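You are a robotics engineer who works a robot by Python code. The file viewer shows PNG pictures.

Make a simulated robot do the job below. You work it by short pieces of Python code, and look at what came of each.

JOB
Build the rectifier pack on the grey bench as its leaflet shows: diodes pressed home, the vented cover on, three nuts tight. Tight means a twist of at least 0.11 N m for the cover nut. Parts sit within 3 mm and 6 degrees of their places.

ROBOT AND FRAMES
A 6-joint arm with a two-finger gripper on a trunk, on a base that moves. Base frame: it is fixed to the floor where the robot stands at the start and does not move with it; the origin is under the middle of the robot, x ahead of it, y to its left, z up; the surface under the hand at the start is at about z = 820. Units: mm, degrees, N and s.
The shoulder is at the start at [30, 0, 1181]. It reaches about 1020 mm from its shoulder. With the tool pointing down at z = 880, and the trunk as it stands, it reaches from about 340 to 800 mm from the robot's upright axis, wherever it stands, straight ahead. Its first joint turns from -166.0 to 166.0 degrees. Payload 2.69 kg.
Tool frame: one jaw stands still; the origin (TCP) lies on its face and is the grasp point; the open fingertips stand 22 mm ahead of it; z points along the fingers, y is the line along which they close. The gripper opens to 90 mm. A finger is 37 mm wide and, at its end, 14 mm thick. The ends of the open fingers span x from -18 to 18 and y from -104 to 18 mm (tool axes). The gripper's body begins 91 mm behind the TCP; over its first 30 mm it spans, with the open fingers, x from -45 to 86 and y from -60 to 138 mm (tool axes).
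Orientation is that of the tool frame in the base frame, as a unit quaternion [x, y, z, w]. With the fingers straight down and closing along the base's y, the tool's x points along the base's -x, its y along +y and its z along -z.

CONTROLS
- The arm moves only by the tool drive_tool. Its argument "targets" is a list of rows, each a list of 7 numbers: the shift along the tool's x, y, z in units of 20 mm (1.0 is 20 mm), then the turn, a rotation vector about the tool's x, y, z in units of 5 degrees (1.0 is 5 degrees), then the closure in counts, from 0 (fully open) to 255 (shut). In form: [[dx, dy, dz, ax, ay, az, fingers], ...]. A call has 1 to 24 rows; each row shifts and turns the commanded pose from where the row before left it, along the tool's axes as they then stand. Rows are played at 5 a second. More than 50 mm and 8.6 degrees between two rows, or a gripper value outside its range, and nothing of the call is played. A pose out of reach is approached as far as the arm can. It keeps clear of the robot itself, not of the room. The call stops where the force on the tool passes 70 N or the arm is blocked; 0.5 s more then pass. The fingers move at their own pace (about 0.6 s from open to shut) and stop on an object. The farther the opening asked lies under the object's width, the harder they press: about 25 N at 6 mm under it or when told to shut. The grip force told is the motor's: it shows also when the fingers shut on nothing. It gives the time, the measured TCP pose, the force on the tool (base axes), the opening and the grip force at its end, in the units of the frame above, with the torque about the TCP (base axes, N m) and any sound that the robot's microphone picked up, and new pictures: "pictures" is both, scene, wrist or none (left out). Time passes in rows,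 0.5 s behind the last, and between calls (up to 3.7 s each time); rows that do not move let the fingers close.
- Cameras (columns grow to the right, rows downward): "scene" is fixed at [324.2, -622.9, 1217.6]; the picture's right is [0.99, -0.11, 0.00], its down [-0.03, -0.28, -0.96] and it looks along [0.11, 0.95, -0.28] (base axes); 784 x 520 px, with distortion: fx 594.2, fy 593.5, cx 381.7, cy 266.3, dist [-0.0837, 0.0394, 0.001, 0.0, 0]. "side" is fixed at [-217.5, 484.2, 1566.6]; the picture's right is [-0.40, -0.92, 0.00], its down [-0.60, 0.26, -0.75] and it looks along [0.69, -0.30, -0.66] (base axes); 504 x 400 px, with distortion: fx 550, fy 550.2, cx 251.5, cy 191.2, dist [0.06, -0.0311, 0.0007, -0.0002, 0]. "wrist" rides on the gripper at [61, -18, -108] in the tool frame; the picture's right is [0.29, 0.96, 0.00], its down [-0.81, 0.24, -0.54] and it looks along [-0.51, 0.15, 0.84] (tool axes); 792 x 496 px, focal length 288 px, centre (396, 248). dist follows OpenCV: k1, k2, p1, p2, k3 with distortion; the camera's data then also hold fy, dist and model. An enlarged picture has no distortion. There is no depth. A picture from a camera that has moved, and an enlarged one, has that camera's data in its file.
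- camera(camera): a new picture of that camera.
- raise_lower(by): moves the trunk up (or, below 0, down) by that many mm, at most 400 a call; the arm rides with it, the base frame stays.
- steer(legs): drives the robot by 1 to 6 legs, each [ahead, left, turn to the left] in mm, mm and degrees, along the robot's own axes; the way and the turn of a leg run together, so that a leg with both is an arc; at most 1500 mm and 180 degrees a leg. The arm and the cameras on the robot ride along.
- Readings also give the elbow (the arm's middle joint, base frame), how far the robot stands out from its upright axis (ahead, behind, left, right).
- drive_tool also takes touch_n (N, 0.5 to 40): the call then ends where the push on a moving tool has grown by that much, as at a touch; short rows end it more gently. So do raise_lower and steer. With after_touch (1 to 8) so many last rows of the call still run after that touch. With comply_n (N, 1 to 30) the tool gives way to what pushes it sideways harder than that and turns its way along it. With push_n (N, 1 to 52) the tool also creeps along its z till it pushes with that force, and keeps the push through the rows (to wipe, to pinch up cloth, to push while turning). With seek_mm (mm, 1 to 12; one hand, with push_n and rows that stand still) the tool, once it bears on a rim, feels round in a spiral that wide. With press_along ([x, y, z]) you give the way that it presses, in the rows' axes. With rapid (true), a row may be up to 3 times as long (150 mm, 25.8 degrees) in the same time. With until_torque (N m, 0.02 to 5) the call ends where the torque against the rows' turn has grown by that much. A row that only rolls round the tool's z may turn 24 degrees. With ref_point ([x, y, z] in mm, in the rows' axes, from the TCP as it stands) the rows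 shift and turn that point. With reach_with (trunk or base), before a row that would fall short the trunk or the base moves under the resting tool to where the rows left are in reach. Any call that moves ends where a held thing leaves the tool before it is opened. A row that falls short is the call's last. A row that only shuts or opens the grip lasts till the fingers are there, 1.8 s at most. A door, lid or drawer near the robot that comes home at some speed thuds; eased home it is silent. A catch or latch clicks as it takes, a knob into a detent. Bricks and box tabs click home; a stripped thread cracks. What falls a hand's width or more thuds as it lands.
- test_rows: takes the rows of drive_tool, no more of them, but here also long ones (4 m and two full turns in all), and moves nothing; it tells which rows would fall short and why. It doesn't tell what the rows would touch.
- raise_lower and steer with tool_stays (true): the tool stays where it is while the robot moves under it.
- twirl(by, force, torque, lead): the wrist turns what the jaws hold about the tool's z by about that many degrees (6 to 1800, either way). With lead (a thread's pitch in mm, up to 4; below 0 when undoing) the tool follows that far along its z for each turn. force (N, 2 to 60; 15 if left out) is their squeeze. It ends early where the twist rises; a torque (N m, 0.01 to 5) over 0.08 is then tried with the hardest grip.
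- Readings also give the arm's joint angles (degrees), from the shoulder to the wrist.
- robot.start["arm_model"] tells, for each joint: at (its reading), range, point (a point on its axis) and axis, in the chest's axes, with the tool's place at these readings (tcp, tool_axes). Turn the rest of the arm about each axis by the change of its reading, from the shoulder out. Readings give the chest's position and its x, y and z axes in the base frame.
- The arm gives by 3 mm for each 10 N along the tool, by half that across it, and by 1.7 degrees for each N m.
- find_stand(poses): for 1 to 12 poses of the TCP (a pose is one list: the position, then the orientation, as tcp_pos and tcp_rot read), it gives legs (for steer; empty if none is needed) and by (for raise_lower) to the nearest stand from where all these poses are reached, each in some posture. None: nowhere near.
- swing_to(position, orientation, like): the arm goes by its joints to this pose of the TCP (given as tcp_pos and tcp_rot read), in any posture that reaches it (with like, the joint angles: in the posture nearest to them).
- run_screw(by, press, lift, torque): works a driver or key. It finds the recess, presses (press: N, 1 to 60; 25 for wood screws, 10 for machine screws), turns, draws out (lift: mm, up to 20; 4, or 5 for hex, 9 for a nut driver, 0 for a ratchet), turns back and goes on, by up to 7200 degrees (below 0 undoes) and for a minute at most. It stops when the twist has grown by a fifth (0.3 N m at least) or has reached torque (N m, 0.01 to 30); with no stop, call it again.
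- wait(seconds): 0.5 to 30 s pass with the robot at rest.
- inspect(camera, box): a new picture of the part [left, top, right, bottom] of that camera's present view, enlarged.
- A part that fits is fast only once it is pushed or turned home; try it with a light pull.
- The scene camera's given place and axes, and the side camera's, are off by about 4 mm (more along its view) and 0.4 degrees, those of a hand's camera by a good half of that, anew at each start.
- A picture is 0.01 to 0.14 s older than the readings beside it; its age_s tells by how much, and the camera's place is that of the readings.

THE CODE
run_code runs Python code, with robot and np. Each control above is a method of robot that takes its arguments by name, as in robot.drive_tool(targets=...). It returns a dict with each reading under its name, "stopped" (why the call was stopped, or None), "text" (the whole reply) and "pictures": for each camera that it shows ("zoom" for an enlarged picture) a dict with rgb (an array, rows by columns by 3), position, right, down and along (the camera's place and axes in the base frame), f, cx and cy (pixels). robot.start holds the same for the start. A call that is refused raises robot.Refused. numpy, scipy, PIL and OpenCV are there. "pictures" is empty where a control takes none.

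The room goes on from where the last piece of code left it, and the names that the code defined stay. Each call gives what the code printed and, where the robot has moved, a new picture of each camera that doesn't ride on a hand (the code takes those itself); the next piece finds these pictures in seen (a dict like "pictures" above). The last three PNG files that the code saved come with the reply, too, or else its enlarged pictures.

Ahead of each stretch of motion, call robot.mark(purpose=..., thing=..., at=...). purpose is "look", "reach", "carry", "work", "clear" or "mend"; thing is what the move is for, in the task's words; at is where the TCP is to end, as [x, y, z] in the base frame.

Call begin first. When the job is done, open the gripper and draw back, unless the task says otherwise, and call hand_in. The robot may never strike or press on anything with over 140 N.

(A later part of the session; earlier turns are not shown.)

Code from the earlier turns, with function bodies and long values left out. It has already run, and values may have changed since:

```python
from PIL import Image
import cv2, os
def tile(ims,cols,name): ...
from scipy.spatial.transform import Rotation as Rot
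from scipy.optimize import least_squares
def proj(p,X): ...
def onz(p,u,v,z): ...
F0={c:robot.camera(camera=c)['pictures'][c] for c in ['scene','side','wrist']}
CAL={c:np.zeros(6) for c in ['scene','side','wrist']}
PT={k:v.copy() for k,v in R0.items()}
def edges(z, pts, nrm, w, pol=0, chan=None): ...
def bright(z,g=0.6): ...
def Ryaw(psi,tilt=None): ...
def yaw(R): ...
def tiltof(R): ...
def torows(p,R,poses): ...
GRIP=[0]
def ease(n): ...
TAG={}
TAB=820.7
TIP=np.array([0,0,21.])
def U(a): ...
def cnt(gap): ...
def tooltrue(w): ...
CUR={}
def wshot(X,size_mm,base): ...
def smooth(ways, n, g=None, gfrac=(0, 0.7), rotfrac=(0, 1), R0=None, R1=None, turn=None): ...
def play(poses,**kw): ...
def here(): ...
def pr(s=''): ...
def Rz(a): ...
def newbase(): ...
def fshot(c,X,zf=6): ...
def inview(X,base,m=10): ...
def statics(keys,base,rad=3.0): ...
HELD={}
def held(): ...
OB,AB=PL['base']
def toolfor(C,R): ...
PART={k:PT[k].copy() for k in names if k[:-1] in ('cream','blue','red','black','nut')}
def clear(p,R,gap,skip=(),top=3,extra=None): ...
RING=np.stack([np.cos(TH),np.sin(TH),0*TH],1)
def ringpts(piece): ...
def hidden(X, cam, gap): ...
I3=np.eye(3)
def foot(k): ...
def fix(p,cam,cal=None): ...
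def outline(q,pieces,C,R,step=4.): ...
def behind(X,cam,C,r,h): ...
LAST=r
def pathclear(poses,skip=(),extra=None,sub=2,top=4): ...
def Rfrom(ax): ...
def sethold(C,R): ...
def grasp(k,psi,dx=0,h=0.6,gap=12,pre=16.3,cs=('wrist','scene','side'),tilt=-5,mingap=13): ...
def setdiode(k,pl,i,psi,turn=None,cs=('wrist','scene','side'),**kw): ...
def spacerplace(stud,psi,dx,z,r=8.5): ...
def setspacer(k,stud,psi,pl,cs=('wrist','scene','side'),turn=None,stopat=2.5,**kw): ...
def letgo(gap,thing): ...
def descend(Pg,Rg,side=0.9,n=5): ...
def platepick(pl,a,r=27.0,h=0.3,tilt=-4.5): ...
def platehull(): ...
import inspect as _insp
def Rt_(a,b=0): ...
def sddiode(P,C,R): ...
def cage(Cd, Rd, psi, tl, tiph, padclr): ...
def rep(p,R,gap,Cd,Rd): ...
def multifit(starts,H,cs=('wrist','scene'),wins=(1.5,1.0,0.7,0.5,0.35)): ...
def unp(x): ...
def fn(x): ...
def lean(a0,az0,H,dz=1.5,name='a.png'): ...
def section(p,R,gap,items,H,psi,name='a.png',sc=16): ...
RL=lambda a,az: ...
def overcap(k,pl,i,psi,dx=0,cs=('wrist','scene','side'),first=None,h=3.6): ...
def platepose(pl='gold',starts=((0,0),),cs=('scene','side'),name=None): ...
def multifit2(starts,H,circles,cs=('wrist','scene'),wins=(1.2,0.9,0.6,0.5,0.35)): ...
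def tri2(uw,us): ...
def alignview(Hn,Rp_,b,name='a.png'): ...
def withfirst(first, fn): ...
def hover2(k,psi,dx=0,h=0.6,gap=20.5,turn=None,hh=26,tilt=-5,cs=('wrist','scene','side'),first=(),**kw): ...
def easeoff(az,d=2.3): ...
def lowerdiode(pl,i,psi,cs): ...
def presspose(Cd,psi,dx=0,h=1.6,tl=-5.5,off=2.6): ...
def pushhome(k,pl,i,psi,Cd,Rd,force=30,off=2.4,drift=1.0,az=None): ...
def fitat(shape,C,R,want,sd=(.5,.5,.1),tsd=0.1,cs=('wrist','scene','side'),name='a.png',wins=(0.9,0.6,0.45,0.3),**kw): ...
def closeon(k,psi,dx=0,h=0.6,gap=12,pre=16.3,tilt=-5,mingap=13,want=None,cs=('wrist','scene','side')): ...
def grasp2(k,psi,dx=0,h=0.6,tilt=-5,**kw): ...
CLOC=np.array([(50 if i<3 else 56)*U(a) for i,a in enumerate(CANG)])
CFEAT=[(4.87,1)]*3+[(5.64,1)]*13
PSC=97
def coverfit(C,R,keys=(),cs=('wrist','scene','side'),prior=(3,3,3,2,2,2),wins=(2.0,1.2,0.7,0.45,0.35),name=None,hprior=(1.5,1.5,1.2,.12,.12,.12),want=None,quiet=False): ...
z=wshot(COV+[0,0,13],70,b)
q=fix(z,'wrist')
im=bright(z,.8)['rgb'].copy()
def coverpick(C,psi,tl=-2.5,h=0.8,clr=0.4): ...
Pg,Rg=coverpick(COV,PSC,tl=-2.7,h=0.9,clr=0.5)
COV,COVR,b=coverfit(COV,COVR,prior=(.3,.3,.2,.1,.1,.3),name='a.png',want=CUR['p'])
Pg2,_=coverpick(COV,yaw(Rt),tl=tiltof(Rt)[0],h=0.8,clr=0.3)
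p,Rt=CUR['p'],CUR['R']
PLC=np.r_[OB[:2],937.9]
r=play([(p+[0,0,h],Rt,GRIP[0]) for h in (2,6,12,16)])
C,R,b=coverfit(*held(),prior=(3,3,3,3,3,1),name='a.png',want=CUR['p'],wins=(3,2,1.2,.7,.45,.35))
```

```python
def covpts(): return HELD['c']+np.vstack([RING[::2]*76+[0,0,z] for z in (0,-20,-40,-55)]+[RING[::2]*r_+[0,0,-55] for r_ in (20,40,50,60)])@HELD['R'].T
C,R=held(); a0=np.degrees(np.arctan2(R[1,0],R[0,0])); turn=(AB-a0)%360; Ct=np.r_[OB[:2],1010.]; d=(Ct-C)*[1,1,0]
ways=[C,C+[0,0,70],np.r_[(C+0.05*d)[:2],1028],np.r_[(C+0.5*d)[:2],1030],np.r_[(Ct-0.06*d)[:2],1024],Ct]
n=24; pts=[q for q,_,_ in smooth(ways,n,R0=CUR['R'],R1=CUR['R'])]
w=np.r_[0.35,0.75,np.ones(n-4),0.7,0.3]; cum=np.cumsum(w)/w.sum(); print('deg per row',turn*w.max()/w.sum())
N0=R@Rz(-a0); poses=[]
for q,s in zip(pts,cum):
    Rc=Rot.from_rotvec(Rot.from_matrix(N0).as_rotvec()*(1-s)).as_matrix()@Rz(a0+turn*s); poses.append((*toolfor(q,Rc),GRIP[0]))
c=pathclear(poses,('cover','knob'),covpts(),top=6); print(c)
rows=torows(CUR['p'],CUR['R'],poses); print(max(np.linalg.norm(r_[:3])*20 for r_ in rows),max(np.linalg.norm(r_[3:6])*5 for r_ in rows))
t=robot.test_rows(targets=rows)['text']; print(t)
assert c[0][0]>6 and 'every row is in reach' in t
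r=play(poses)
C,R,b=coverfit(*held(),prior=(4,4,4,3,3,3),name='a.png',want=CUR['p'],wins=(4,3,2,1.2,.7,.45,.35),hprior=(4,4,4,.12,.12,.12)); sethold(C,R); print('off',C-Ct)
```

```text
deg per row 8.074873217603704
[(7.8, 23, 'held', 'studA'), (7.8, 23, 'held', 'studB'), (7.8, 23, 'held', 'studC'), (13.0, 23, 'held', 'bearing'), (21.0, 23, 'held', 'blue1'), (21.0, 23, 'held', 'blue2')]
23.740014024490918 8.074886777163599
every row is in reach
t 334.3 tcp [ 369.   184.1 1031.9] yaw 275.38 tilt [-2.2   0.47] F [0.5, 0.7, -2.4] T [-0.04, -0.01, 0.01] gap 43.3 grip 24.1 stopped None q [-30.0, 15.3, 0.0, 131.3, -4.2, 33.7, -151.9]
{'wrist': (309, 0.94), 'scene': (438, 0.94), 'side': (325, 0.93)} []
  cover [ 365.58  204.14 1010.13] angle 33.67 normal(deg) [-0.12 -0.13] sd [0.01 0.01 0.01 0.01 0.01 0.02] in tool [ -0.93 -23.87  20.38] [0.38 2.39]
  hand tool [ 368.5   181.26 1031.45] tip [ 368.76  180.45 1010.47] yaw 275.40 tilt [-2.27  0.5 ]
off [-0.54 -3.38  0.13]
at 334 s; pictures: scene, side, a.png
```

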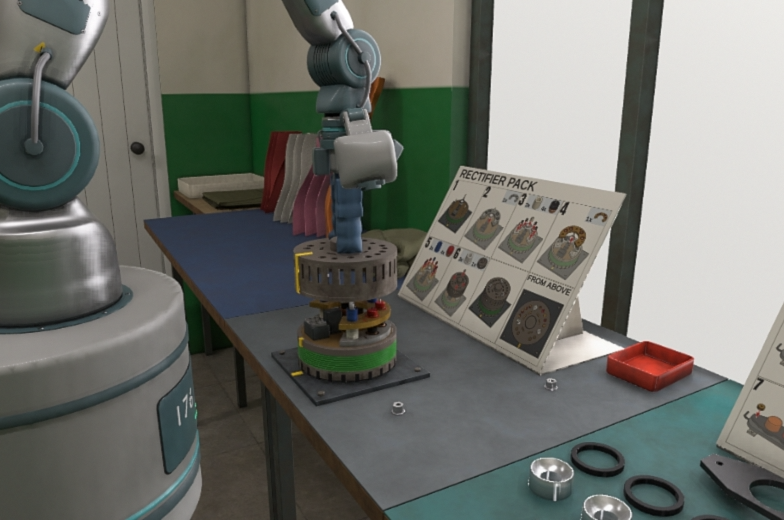

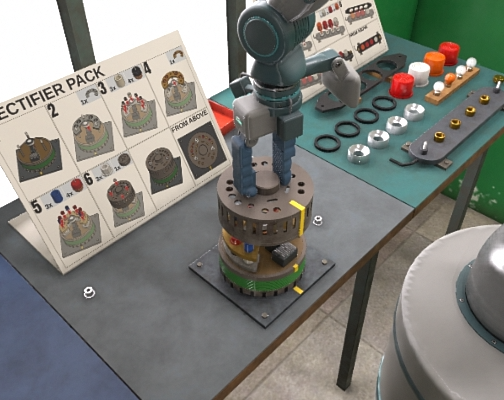

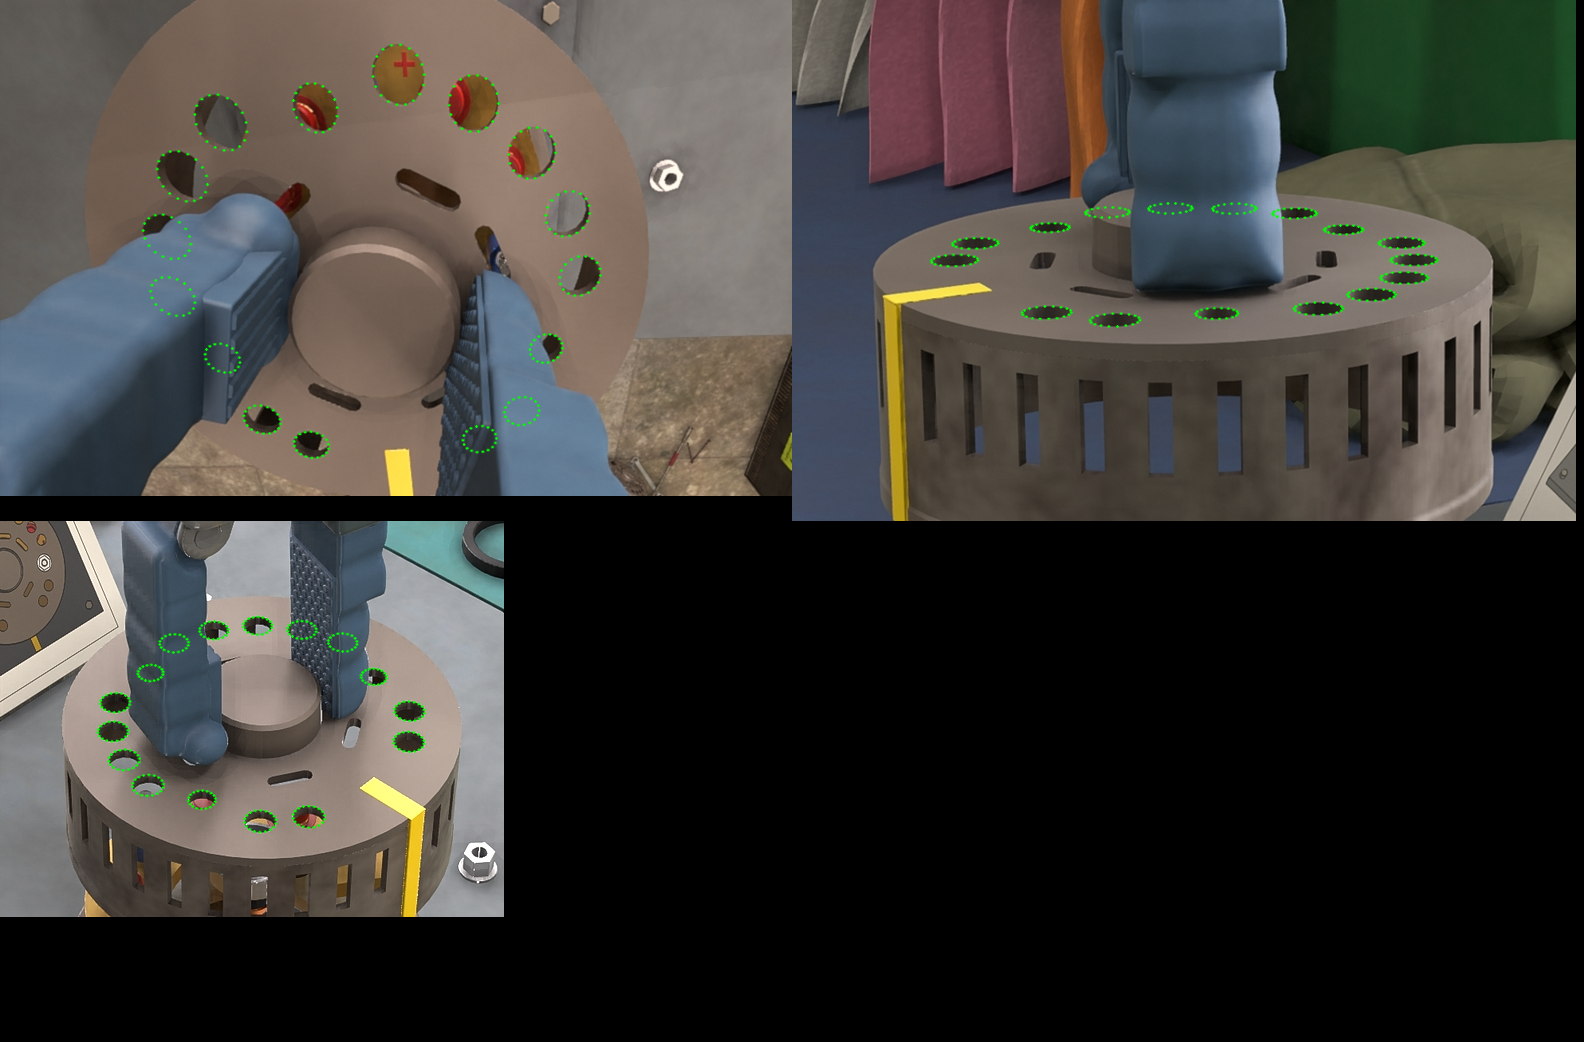

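```python
C,R=held(); Ct=np.r_[OB[:2],955.5]; poses=[]
for j,s in enumerate(ease(8)):
    a=min(1,(j+1)/3); q=np.r_[(C+(Ct-C)*a)[:2],C[2]+(Ct[2]-C[2])*s]; Rc=R@Rot.from_rotvec(Rot.from_matrix(R.T@Rz(AB)).as_rotvec()*a).as_matrix()
    poses.append((*toolfor(q,Rc),GRIP[0]))
r=play(poses,touch_n=6)
if r['stopped']: here()
C,R,b=coverfit(*held(),prior=(3,3,3,2,2,2),name='a.png',want=CUR['p'],wins=(2,1.2,.7,.45,.35),hprior=(4,4,4,.12,.12,.12)); sethold(C,R); print('off',C-Ct)
for i,k in ((0,'A'),(1,'C'),(2,'B')): print(k,(C+R@CLOC[i]-PT['stud'+k])[:2])
```

```text
t 337.1 tcp [367.8 188.2 977. ] yaw 275.27 tilt [-2.2   0.36] F [-1.1, -0.1, -3.2] T [-0.06, 0.02, 0.02] gap 43.3 grip 24.6 stopped None q [-30.5, 22.9, 0.0, 132.5, -5.5, 25.1, -149.8]
{'wrist': (330, 0.95), 'scene': (450, 0.98), 'side': (347, 0.97)} []
  cover [365.47 207.41 954.8 ] angle 33.59 normal(deg) [-0.08 -0.09] sd [0.01 0.01 0.01 0.01 0.01 0.01] in tool [ -0.95 -23.87  20.44] [0.39 2.41]
  hand tool [368.38 184.56 976.19] tip [368.64 183.72 955.21] yaw 275.32 tilt [-2.33  0.48]
off [-0.64 -0.11 -0.7 ]
A [-0.47 -0.07]
C [-0.8  -0.03]
B [-0.74 -0.28]
at 337 s; pictures: scene, side, a.png
```

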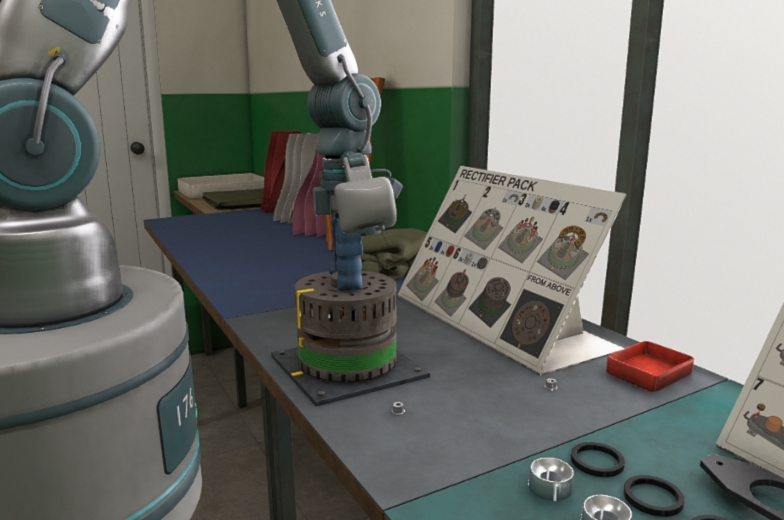

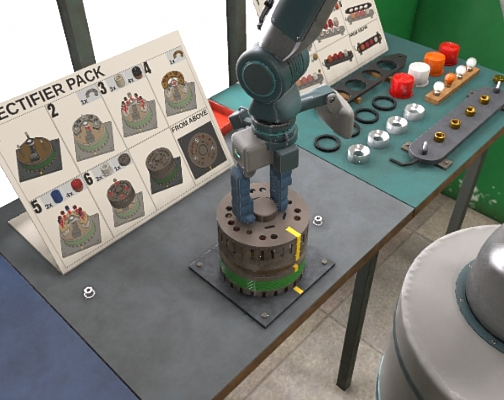

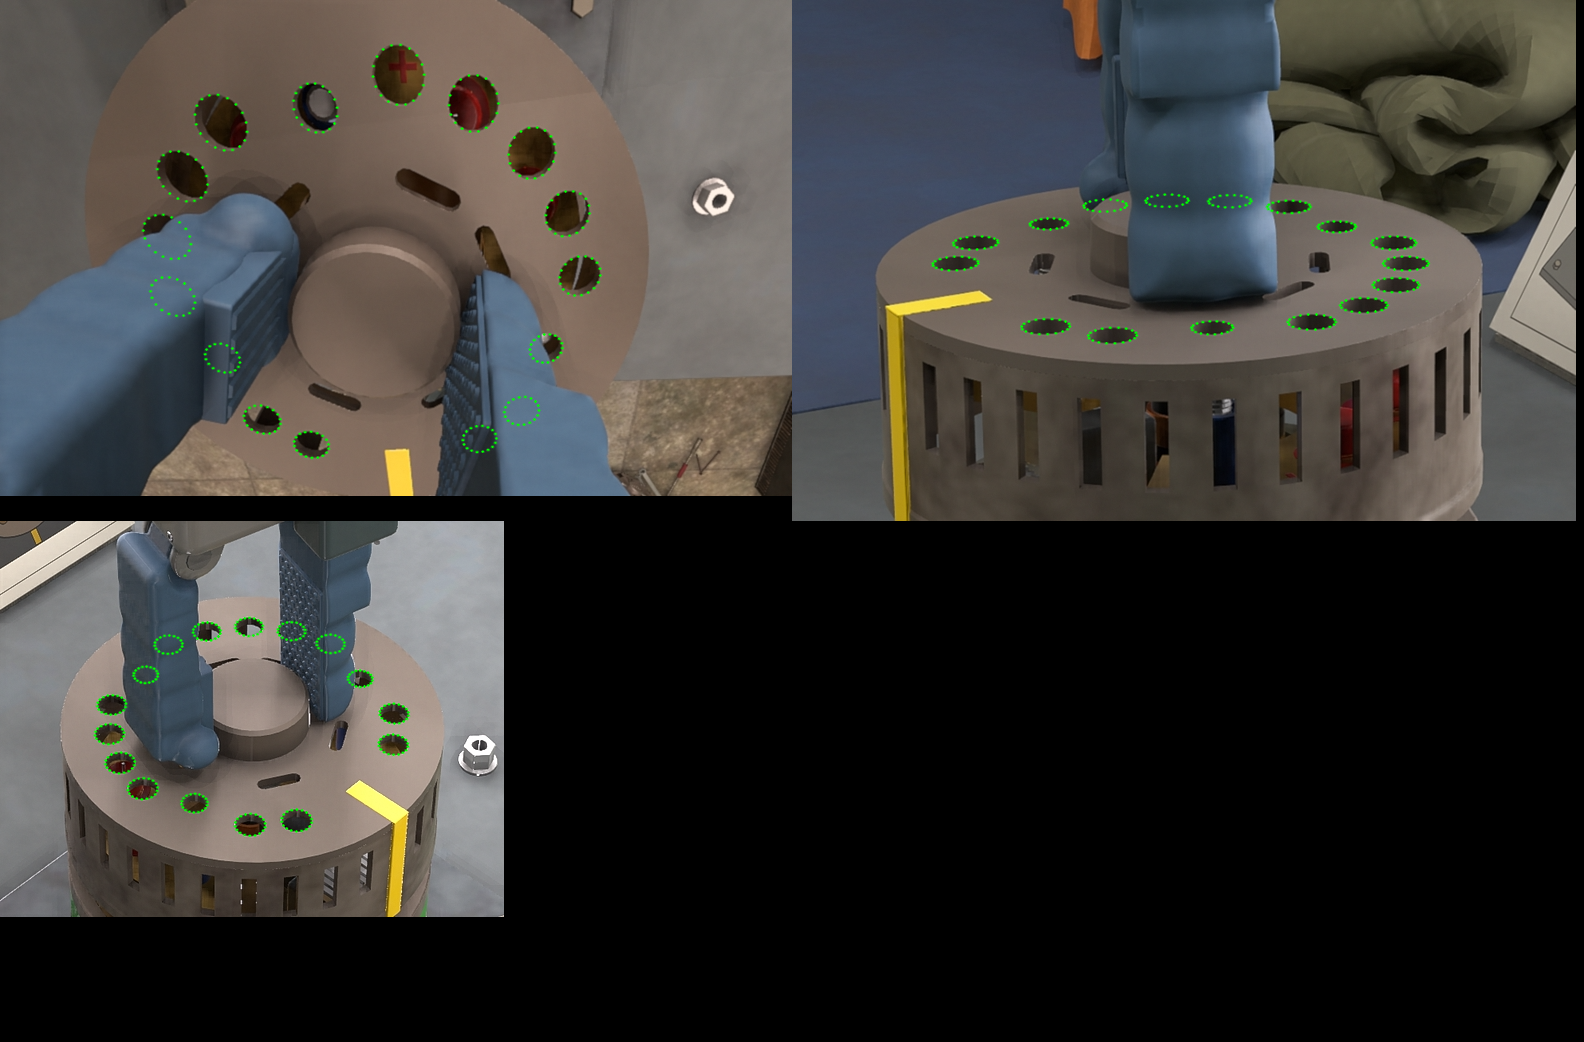

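```python
Pt,Rt=toolfor(np.r_[OB[:2]+[0.05,0],937.9],Rz(AB))
for g_ in (43.3,47,50): print(g_,clear(Pt,Rt,g_,('cover','knob','bearing'),3))
h0=CUR['p'][2]-Pt[2]
hs=np.r_[h0-0.6,np.arange(h0-2,8,-1.5),np.arange(6.5,-4.1,-1.5)]
r=play([(Pt+[0,0,h],Rt,GRIP[0]) for h in hs],touch_n=9)
CUR['p']=Pt.copy() if r['stopped'] else CUR['p']
if r['stopped'] and r['tcp_pos'][2]>Pt[2]+4: here()
C,R,b=coverfit(*held(),prior=(3,3,3,2,2,2),name='a.png',want=CUR['p'],wins=(3,2,1.2,.7,.45,.35),hprior=(4,4,4,.12,.12,.12)); sethold(C,R)
for i,k in ((0,'A'),(1,'C'),(2,'B')): print(k,(C+R@CLOC[i]-PT['stud'+k]))
tile([fshot('scene',np.r_[OB[:2],905],4.5)],1,'b.png')
```

```text
43.3 [(2.5, 'fix', 'studB'), (4.9, 'jaw', 'studC'), (5.1, 'fix', 'blue2')]
47 [(2.5, 'fix', 'studB'), (3.1, 'jaw', 'studC'), (5.1, 'fix', 'blue2')]
50 [(2.2, 'jaw', 'studC'), (2.5, 'fix', 'studB'), (5.1, 'fix', 'blue2')]
t 340.6 tcp [370.4 189.2 960.7] yaw 275.61 tilt [-2.54  0.33] F [-0.2, -0.8, -1.7] T [0.02, -0.01, -0.03] gap 43.3 grip 24.4 stopped stopped in row 14: the force on the tool changed by as much as was asked; the commanded pose now lies on the row's line, as far along as the tool got q [-30.5, 25.3, 0.0, 132.3, -6.2, 23.0, -149.4]
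  > stopped in row 14: the force on the tool changed by as much as was asked; the commanded pose now lies on the row's line, as far along as the tool got
{'wrist': (319, 0.95), 'scene': (406, 0.93), 'side': (331, 0.96)} []
  cover [366.72 208.26 938.58] angle 33.87 normal(deg) [0.01 0.05] sd [0.01 0.01 0.01 0.02 0.01 0.01] in tool [ -0.96 -23.89  20.44] [0.4  2.38]
  hand tool [369.78 185.45 960.02] tip [370.01 184.58 939.03] yaw 275.59 tilt [-2.43  0.39]
A [ 0.64  0.99 -8.63]
C [ 0.27  0.67 -8.6 ]
B [ 0.75  0.6  -8.53]
at 341 s; pictures: scene, side, a.png, b.png
```

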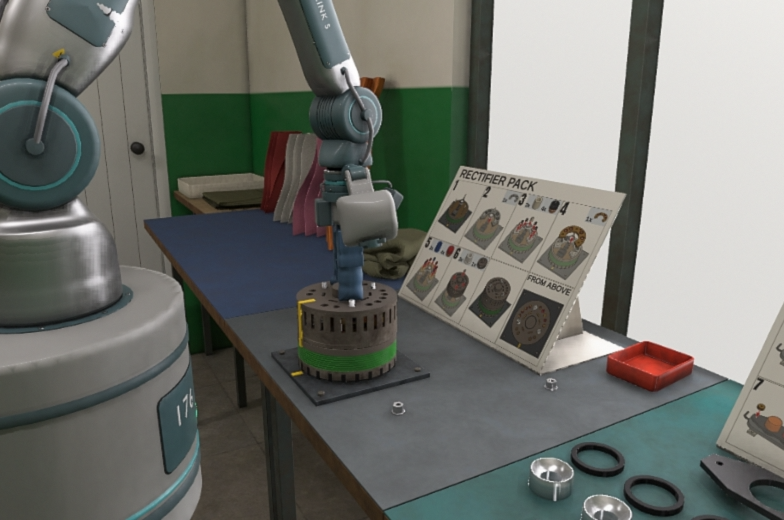

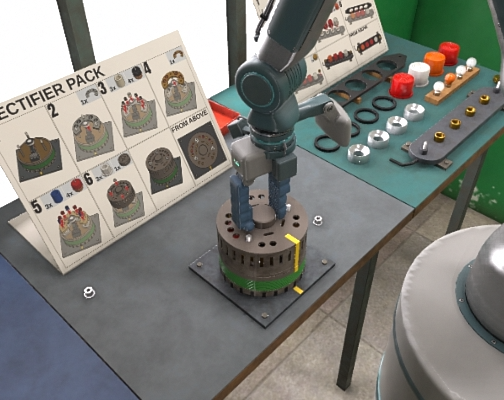

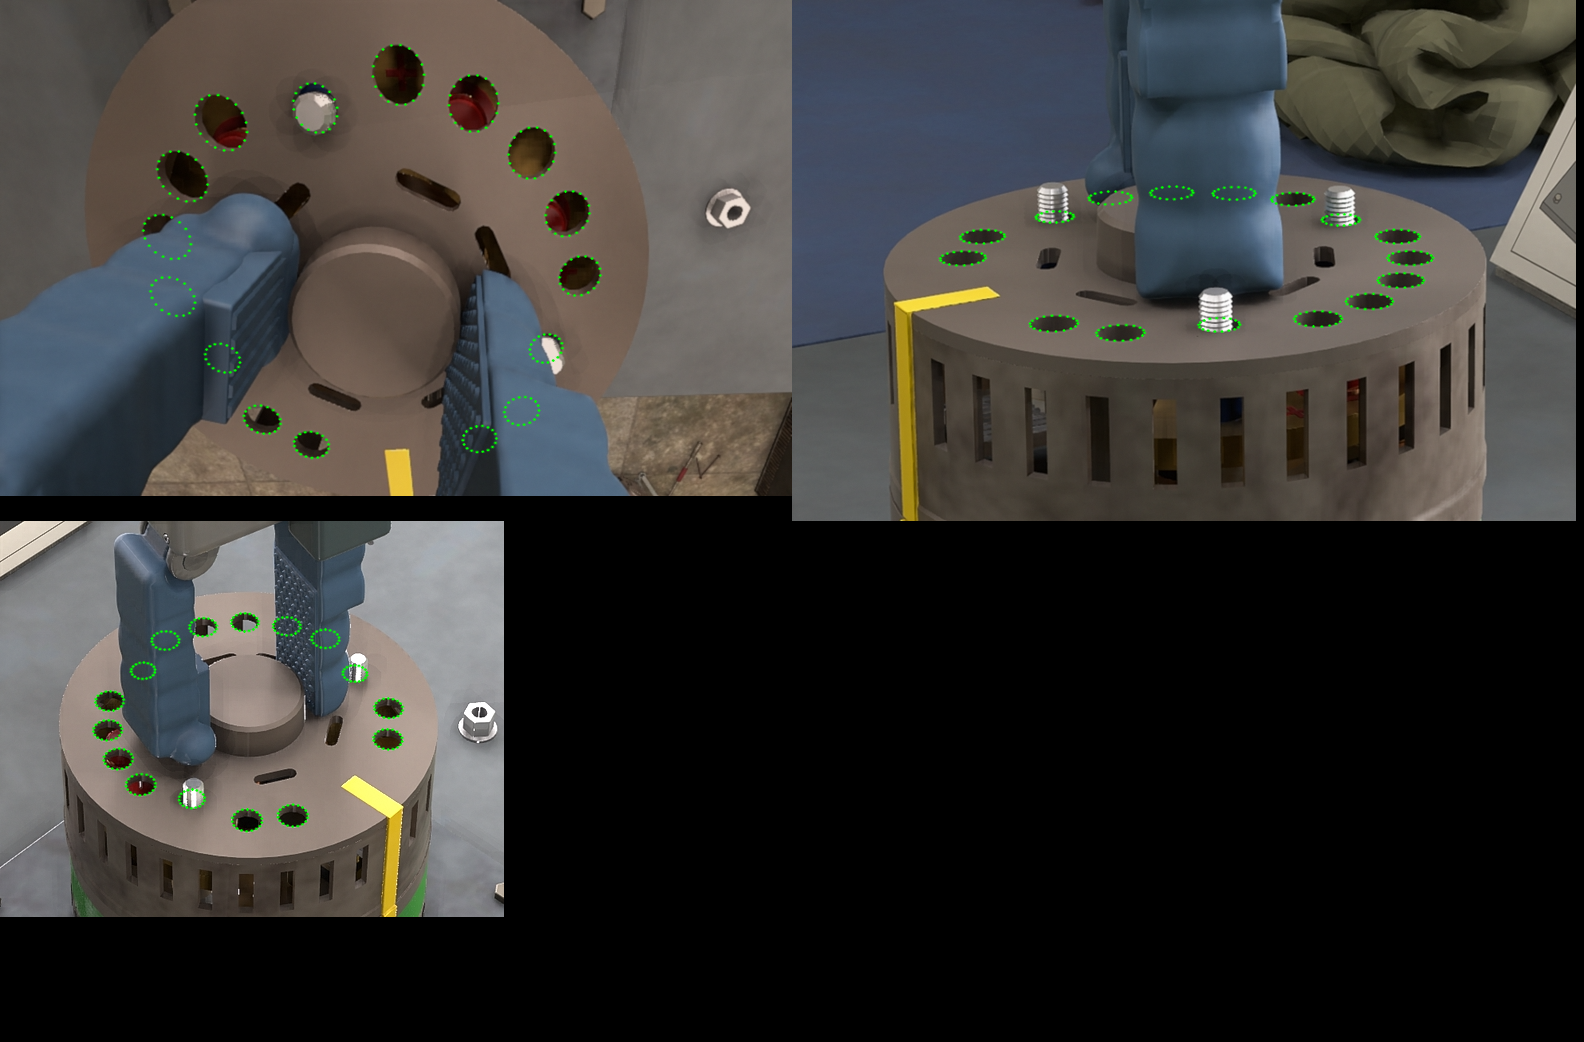

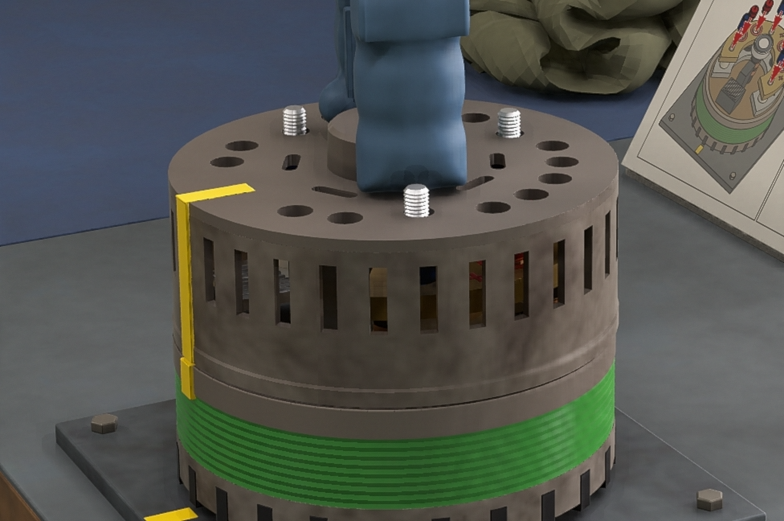

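```python
COV,COVR=C,R
ims=[]
for k in ('nut1','nut2','nut3'):
    X=foot(k)+[0,0,5]; print(k,PART[k])
    for c in ('scene','side'):
        z=fshot(c,X,6); u,v=proj(fix(z,c),X)[0]; half=16*z['pxmm']; up=260/(2*half)*2
        ims.append(cv2.warpAffine(z['rgb'],np.float32([[up,0,260-u*up],[0,up,260-v*up]]),(520,520),flags=cv2.INTER_CUBIC))
z=wshot(foot('nut1')+[0,0,5],30,b); ims[4]=z['rgb'][:,136:656]
tile(ims,3,'a.png'); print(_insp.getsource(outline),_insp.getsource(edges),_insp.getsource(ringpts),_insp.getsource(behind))
```

```text
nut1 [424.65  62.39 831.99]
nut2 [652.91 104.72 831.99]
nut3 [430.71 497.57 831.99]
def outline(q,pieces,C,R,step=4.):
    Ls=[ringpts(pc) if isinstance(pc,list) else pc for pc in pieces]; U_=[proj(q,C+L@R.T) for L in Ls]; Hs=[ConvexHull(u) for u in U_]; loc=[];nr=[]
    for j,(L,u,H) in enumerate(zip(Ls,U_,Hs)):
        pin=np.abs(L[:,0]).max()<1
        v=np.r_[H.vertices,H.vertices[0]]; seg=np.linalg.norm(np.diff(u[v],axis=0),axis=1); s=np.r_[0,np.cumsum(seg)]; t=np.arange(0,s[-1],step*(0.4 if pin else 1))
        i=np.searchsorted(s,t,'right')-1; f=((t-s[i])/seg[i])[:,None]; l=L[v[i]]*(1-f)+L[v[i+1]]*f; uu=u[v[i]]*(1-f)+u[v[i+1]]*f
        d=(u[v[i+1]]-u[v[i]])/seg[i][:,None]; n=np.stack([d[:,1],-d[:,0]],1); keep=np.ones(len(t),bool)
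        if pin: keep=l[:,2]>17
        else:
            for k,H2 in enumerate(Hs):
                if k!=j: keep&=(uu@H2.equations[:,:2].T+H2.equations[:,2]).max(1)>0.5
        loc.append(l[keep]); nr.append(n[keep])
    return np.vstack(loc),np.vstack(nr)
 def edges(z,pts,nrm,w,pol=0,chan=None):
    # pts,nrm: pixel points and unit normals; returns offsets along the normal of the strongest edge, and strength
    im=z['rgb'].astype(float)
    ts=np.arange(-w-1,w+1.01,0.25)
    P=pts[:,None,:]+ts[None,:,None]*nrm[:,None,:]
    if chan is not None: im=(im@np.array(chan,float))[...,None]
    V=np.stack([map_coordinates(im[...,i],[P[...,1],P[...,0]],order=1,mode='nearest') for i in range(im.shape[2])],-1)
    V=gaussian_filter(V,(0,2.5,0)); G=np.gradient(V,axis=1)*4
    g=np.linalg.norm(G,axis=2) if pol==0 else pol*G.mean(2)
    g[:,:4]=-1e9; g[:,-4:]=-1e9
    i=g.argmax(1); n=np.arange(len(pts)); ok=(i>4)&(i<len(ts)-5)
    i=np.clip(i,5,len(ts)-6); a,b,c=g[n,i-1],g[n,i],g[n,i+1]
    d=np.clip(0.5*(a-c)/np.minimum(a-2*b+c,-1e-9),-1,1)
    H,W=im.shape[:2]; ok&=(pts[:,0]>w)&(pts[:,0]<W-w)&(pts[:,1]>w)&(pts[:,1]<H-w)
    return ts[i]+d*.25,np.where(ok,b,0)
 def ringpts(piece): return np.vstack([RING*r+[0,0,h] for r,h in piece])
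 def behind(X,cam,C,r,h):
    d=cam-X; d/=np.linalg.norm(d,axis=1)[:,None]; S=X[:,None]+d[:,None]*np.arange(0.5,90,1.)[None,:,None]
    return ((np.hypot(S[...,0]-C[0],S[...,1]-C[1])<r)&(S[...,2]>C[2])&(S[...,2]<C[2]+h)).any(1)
at 341 s; pictures: a.png
```

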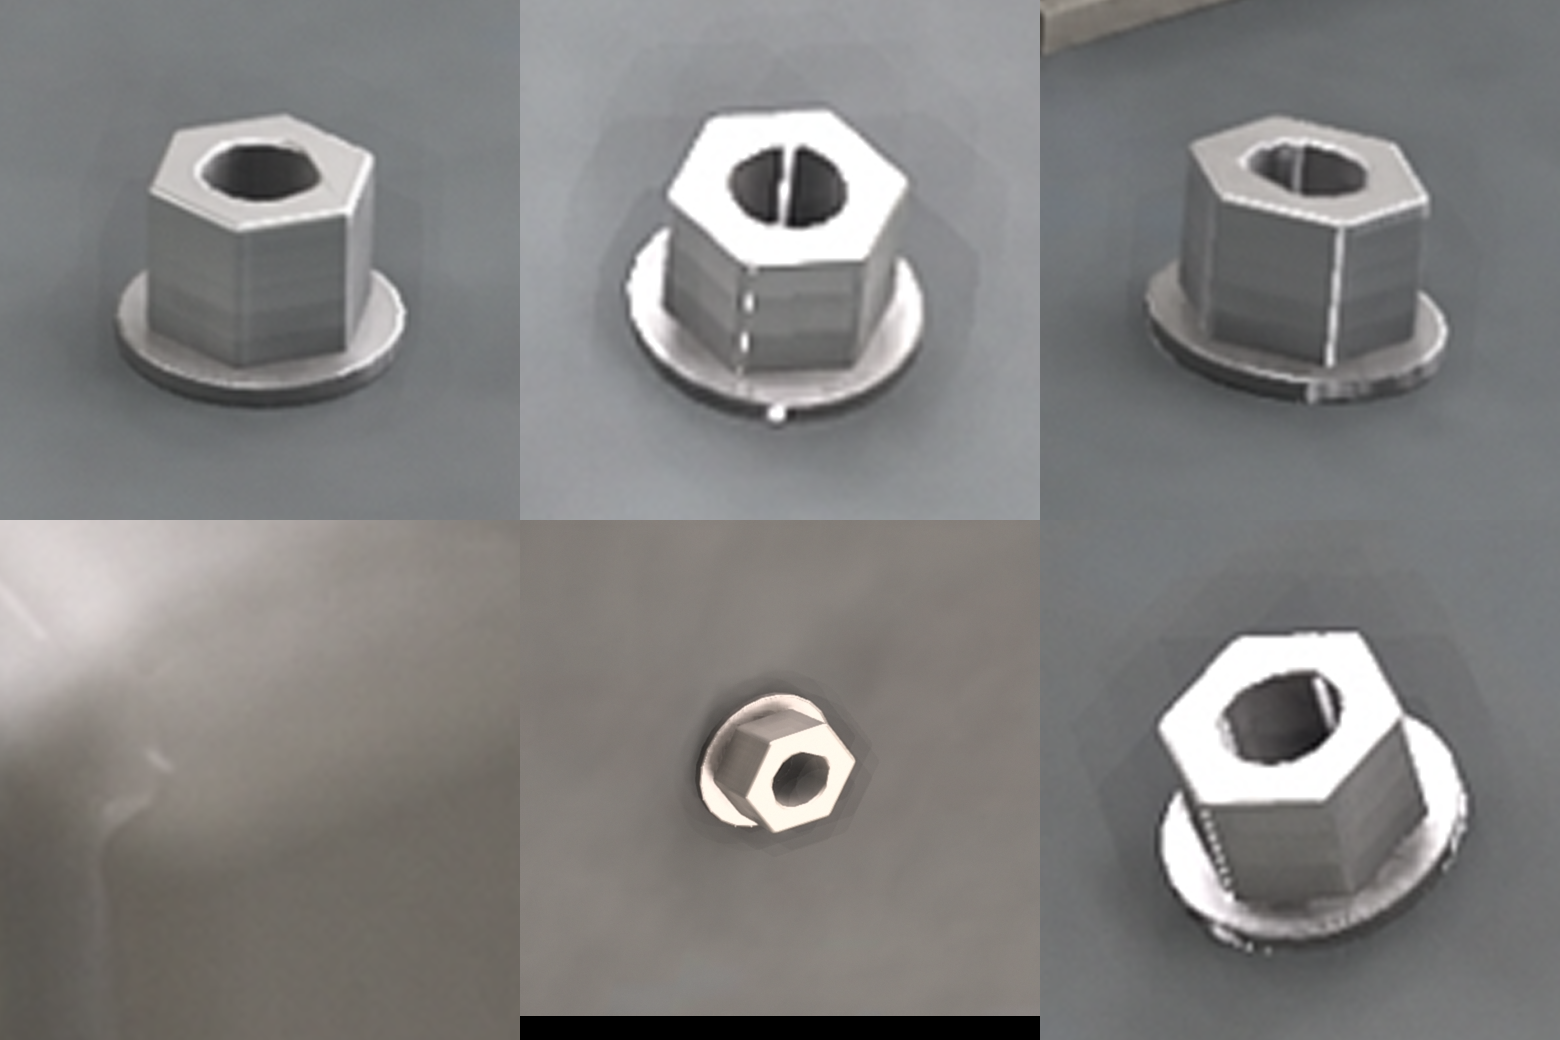

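```python
NUT=dict(af=13.0,h=11.2,bore=3.55,rf=9.0,hf=1.2)
def nutmodel():
    a=NUT['af']/2; L=[];T=[];G=[]
    for i in range(6):   # flats face 0,60,.. degrees of the nut's frame
        n=U(60*i); t=U(60*i+90)
        for s in np.linspace(-0.8,0.8,9): L.append(n*a+t*s*a*np.tan(np.pi/6)+[0,0,NUT['h']]); T.append(t); G.append(0)
        for z in np.linspace(3,NUT['h']-1,7): L.append(U(60*i+30)*(a/np.cos(np.pi/6)-0.06)+[0,0,z]); T.append([0,0,1.]); G.append(10+i)
    for an in range(0,360,12): L.append(U(an)*NUT['bore']+[0,0,NUT['h']]); T.append(U(an+90)); G.append(1)
    for an in range(0,360,6): L.append(U(an)*NUT['rf']+[0,0,NUT['hf']]); T.append(U(an+90)); G.append(2)
    return np.array(L),np.array(T,float),np.array(G)
HEXN=np.array([U(60*i) for i in range(6)])
def nutvis(L,G,cam):   # cam in the nut's frame
    d=cam-L; d/=np.linalg.norm(d,axis=1)[:,None]; S=L[:,None]+d[:,None]*np.arange(0.3,25,0.4)[None,:,None]
    inside=((S@HEXN.T).max(2)<NUT['af']/2+0.5)&(S[...,2]<NUT['h']+0.3); v=~((G==2)&inside.any(1)); f=(HEXN@cam-NUT['af']/2)/np.linalg.norm(cam[:2])
    for i in range(6): v[G==10+i]=f[i]*f[(i+1)%6]<0 and min(f[i],f[(i+1)%6])<-0.08 and max(f[i],f[(i+1)%6])>0.12
    return v
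def bodyhid(X,cam):
    p,Rt=CUR['p'],CUR['R']; a=(X-p)@Rt; d=(cam-X)@Rt; S=a+np.outer(np.arange(0,500,4.),d/np.linalg.norm(d))
    return ((S[:,2]<-88)&(S[:,2]>-200)&(S[:,0]>-48)&(S[:,0]<48)&(S[:,1]>-62)&(S[:,1]<142)).any()
def sethand(base,want):
    t=base['tag']; TAG[t]=np.zeros(6); p,Rt=tooltrue(base)
    if want is not None:
        J=np.zeros((3,3))
        for j in range(3):
            TAG[t][j]=1; J[:,j]=tooltrue(base)[0]-p; TAG[t][j]=0
        TAG[t][:3]=np.linalg.solve(J,np.array(want)-p); p,Rt=tooltrue(base)
    CUR.update(p=p,R=Rt)
def nutfit(C,R,prior=(1,1,.1,.1,.1,30),cs=('wrist','scene','side'),base=None,want=None,scan=False,wins=(0.8,0.55,0.4,0.3),name=None,hprior=(3,3,3,.12,.12,.12),extra=(),quiet=False,oncover=False,shift=0):
    if base is None: base=newbase(); sethand(base,want)
    tag=base['tag']; L,T,G=nutmodel(); C=np.array(C,float); M0=C+R[:,2]*6
    zs=[wshot(M0,40,base) if c=='wrist' else fshot(c,M0) for c in cs if (c=='wrist' and inview(M0,base)) or (c!='wrist' and not bodyhid(M0,F0[c]['position']))]
    def visible(z,q,C,R):
        X=C+L@R.T; v=nutvis(L,G,(q['position']-C)@R)&~hidden(X,q['position'],LAST['finger_gap']+0.5)
        if oncover: v&=~behind(X,q['position'],COV,22.5,14.6)
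        else: v&=~behind(X,q['position'],np.r_[OB[:2],800],76,139)
        return v
    def normals(q,C,R,v):
        X=C+L[v]@R.T; uv=proj(q,X); t=proj(q,X+0.05*T[v]@R.T)-uv; nr=np.stack([t[:,1],-t[:,0]],1); return uv,nr/np.linalg.norm(nr,axis=1)[:,None]
    if scan or shift:
        GM={}
        for z in zs:
            g=cv2.GaussianBlur(z['rgb'].astype(np.float32).mean(2),(0,0),0.16*z['pxmm']); GM[z['cam']]=(cv2.Sobel(g,cv2.CV_32F,1,0)*z['pxmm'],cv2.Sobel(g,cv2.CV_32F,0,1)*z['pxmm'])
        best=(-1,); sh=np.arange(-shift,shift+.01,0.3) if shift else np.zeros(1); DX,DY=[a.ravel() for a in np.meshgrid(sh,sh)]
        for da in (np.arange(-30,30,3) if scan is True else np.arange(-scan,scan+.1,3) if scan else [0]):
            Rr=R@Rz(da); tot=0; dw=None
            for z in zs:
                q=fix(z,z['cam']); v=visible(z,q,C,Rr)&(G<2)
                if v.sum()<10 or (shift and z['cam']!='wrist'): continue
                uv,nr=normals(q,C,Rr,v); gx,gy=GM[z['cam']]; s_=z['pxmm']
                xs=(uv[None,:,0]+DX[:,None]*s_).astype(np.float32); ys=(uv[None,:,1]+DY[:,None]*s_).astype(np.float32)
                sc=np.sqrt(np.abs(cv2.remap(gx,xs,ys,1)*nr[:,0]+cv2.remap(gy,xs,ys,1)*nr[:,1])).sum(1); j=sc.argmax(); tot+=sc[j]
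                if z['cam']=='wrist' and shift: dw=onz(q,*(proj(q,C+Rr[:,2]*11)[0]+np.array([DX[j],DY[j]])*s_),(C+Rr[:,2]*11)[2])-(C+Rr[:,2]*11)
            if tot>best[0]: best=(tot,Rr,dw)
        R=best[1]
        if best[2] is not None:
            if prior[0]>1: C=C+best[2]
            else: sethand(base,CUR['p']-best[2])
    C0,R0_=C,R; x=np.r_[np.zeros(6),TAG[tag]]; x0=x.copy()
    def unp(x): return C0+x[:3],Rot.from_rotvec(np.radians([x[3],x[4],0])).as_matrix()@R0_@Rz(x[5])
    ez=[(wshot(X,45,base),X,r_) for X,r_ in extra if inview(X,base) and not hidden(X[None],fix(base,'wrist')['position'],LAST['finger_gap']+1)[0]]
    for w in wins:
        C,R=unp(x); TAG[tag]=x[6:]; p,Rt=tooltrue(base); CUR.update(p=p,R=Rt); M=[]; K=[]
        for z in zs:
            q=fix(z,z['cam']); v=visible(z,q,C,R)
            if v.sum()<8: continue
            uv,nr=normals(q,C,R,v); off,sg=edges(z,uv,nr,max(2,w*z['pxmm'])); ok=sg>3
            if ok.sum()>5: M.append((z,L[v][ok],nr[ok],(uv+off[:,None]*nr)[ok],G[v][ok]))
        for z,Xc,r_ in ez:
            q=fix(z,'wrist'); X=Xc+r_*RING[::2]; uv=proj(q,X); t=np.roll(uv,-1,0)-np.roll(uv,1,0); nr=np.stack([t[:,1],-t[:,0]],1); nr/=np.linalg.norm(nr,axis=1)[:,None]; nr*=np.sign(((uv-uv.mean(0))*nr).sum(1))[:,None]
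            v=~hidden(X,q['position'],LAST['finger_gap']+1)&~behind(X,q['position'],COV,22.5,14.6)&~behind(X,q['position'],C,9.3,11.5)
            if v.sum()<5: continue
            off,sg=edges(z,uv[v],nr[v],max(2,w*1.5*z['pxmm']),1); ok=sg>3
            if ok.sum()>3: K.append((z,X[v][ok],nr[v][ok],(uv[v]+off[:,None]*nr[v])[ok]))
        def fn(x):
            C,R=unp(x); cal=CAL['wrist']+x[6:]
            o=[((proj(fix(z,z['cam'],cal if z['cam']=='wrist' else None),C+loc@R.T)-E)*nr).sum(1)/z['pxmm']/max(0.15,0.3*w) for z,loc,nr,E,g in M]
            o+=[((proj(fix(z,'wrist',cal),X)-E)*nr).sum(1)/z['pxmm']/max(0.15,0.3*w) for z,X,nr,E in K]
            return np.concatenate(o+[np.zeros(1)])
        def full(x): e=fn(x); return np.r_[np.sign(e)*np.sqrt(np.log1p(e*e)),x[:6]/np.array(prior),(x[6:]-np.r_[x0[6:9],0,0,0])/np.array(hprior)]
        s=least_squares(full,x); x=s.x
    C,R=unp(x); TAG[tag]=x[6:]; p,Rt=tooltrue(base); CUR.update(p=p,R=Rt); e=fn(x); i=0; txt=[]; sd=np.sqrt(np.diag(np.linalg.inv(s.jac.T@s.jac))); CUR['sd']=sd; CUR['M']=M; CUR['inl']={}
    for z,loc,nr,E,g in M: f_=np.mean(np.abs(e[i:i+len(E)])<1.2); txt.append('%s n%d %.0f%%'%(z['cam'],len(E),100*f_)); CUR['inl'][z['cam']]=(len(E),f_); i+=len(E)
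    if K: txt.append('holes n%d %.0f%%'%(len(e)-1-i,100*np.mean(np.abs(e[i:-1])<1.2)))
    if not quiet:
        print(', '.join(txt)); print('  nut',C,'flat at %.1f'%(hexang(R)%60),'axis',np.degrees(R[:2,2]),'sd',sd[:6],'in tool',(C-p)@Rt,np.degrees(R[:,2]@Rt)[:2]); pr('  hand')
    if name:
        ims=[]
        for z in zs:
            q=fix(z,z['cam']); v=visible(z,q,C,R); half=int(17*z['pxmm']); up=480/(2*half); u,v_=proj(q,C+R[:,2]*6)[0]
            im=cv2.warpAffine(z['rgb'],np.float32([[up,0,240-u*up],[0,up,240-v_*up]]),(480,480),flags=cv2.INTER_CUBIC)
            if v.any():
                for m in (proj(q,C+L[v]@R.T)-[u,v_])*up+240: cv2.circle(im,(int(m[0]*16),int(m[1]*16)),16,(255,0,0),-1,cv2.LINE_AA,4)
            ims.append(im)
        tile(ims,3,name)
    return C,R
def hexang(R): return np.degrees(np.arctan2(R[1,0],R[0,0]))
HAND0=dict(CUR); NR={}
for j,k in enumerate(('nut1','nut2','nut3')):
    C,R=nutfit(np.r_[PART[k][:2],TAB],I3,prior=(1,1,.3,.05,.05,30),base=b,scan=True,name='abc'[j]+'.png',hprior=(.05,.05,.05,.02,.02,.02)); NR[k]=R; PART[k]=C+[0,0,11.2]
    if k=='nut1':
        for z,loc,nr,E,g in CUR['M']:
            q=fix(z,z['cam']); o=proj(q,C+(loc*[1.01,1.01,1])@R.T)-proj(q,C+loc@R.T); sgn=(o*nr).sum(1)/(0.01*np.hypot(loc[:,0],loc[:,1])); res_=((E-proj(q,C+loc@R.T))*nr).sum(1)/sgn
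            print(z['cam'],{int(gg):round(float(np.median(res_[g==gg])),2) for gg in np.unique(g)})
CUR.update(p=HAND0['p'],R=HAND0['R'])
```

```text
wrist n136 65%, scene n138 92%, side n134 90%
  nut [424.71  62.35 820.73] flat at 41.4 axis [-0.02  0.01] sd [0.02 0.02 0.02 0.05 0.05 0.47] in tool [ 41.67 121.72 144.95] [0.34 2.44]
  hand tool [369.75 185.32 960.09] tip [369.97 184.44 939.11] yaw 275.66 tilt [-2.45  0.36]
wrist {0: -0.18, 1: 0.13, 2: -0.07, 10: -0.13, 13: -0.05}
scene {0: -0.05, 1: 0.04, 2: -0.1, 10: -0.14, 13: 0.08}
side {0: 0.02, 1: 0.04, 2: -0.11, 11: -0.25, 14: -0.2}
scene n135 91%
  nut [653.05 104.96 820.6 ] flat at 53.1 axis [ 0.   -0.01] sd [0.21 0.46 0.25 0.05 0.05 0.88] in tool [273.03 101.99 145.66] [0.37 2.43]
  hand tool [369.77 185.37 960.06] tip [369.99 184.5  939.08] yaw 275.66 tilt [-2.42  0.37]
scene n17 24%, side n127 86%
  nut [430.63 497.61 820.84] flat at 38.7 axis [ 0. -0.] sd [0.07 0.02 0.08 0.05 0.05 0.7 ] in tool [  90.56 -310.32  126.82] [0.37 2.42]
  hand tool [369.77 185.37 960.06] tip [369.99 184.5  939.08] yaw 275.66 tilt [-2.42  0.37]
at 341 s; pictures: a.png, b.png, c.png
```

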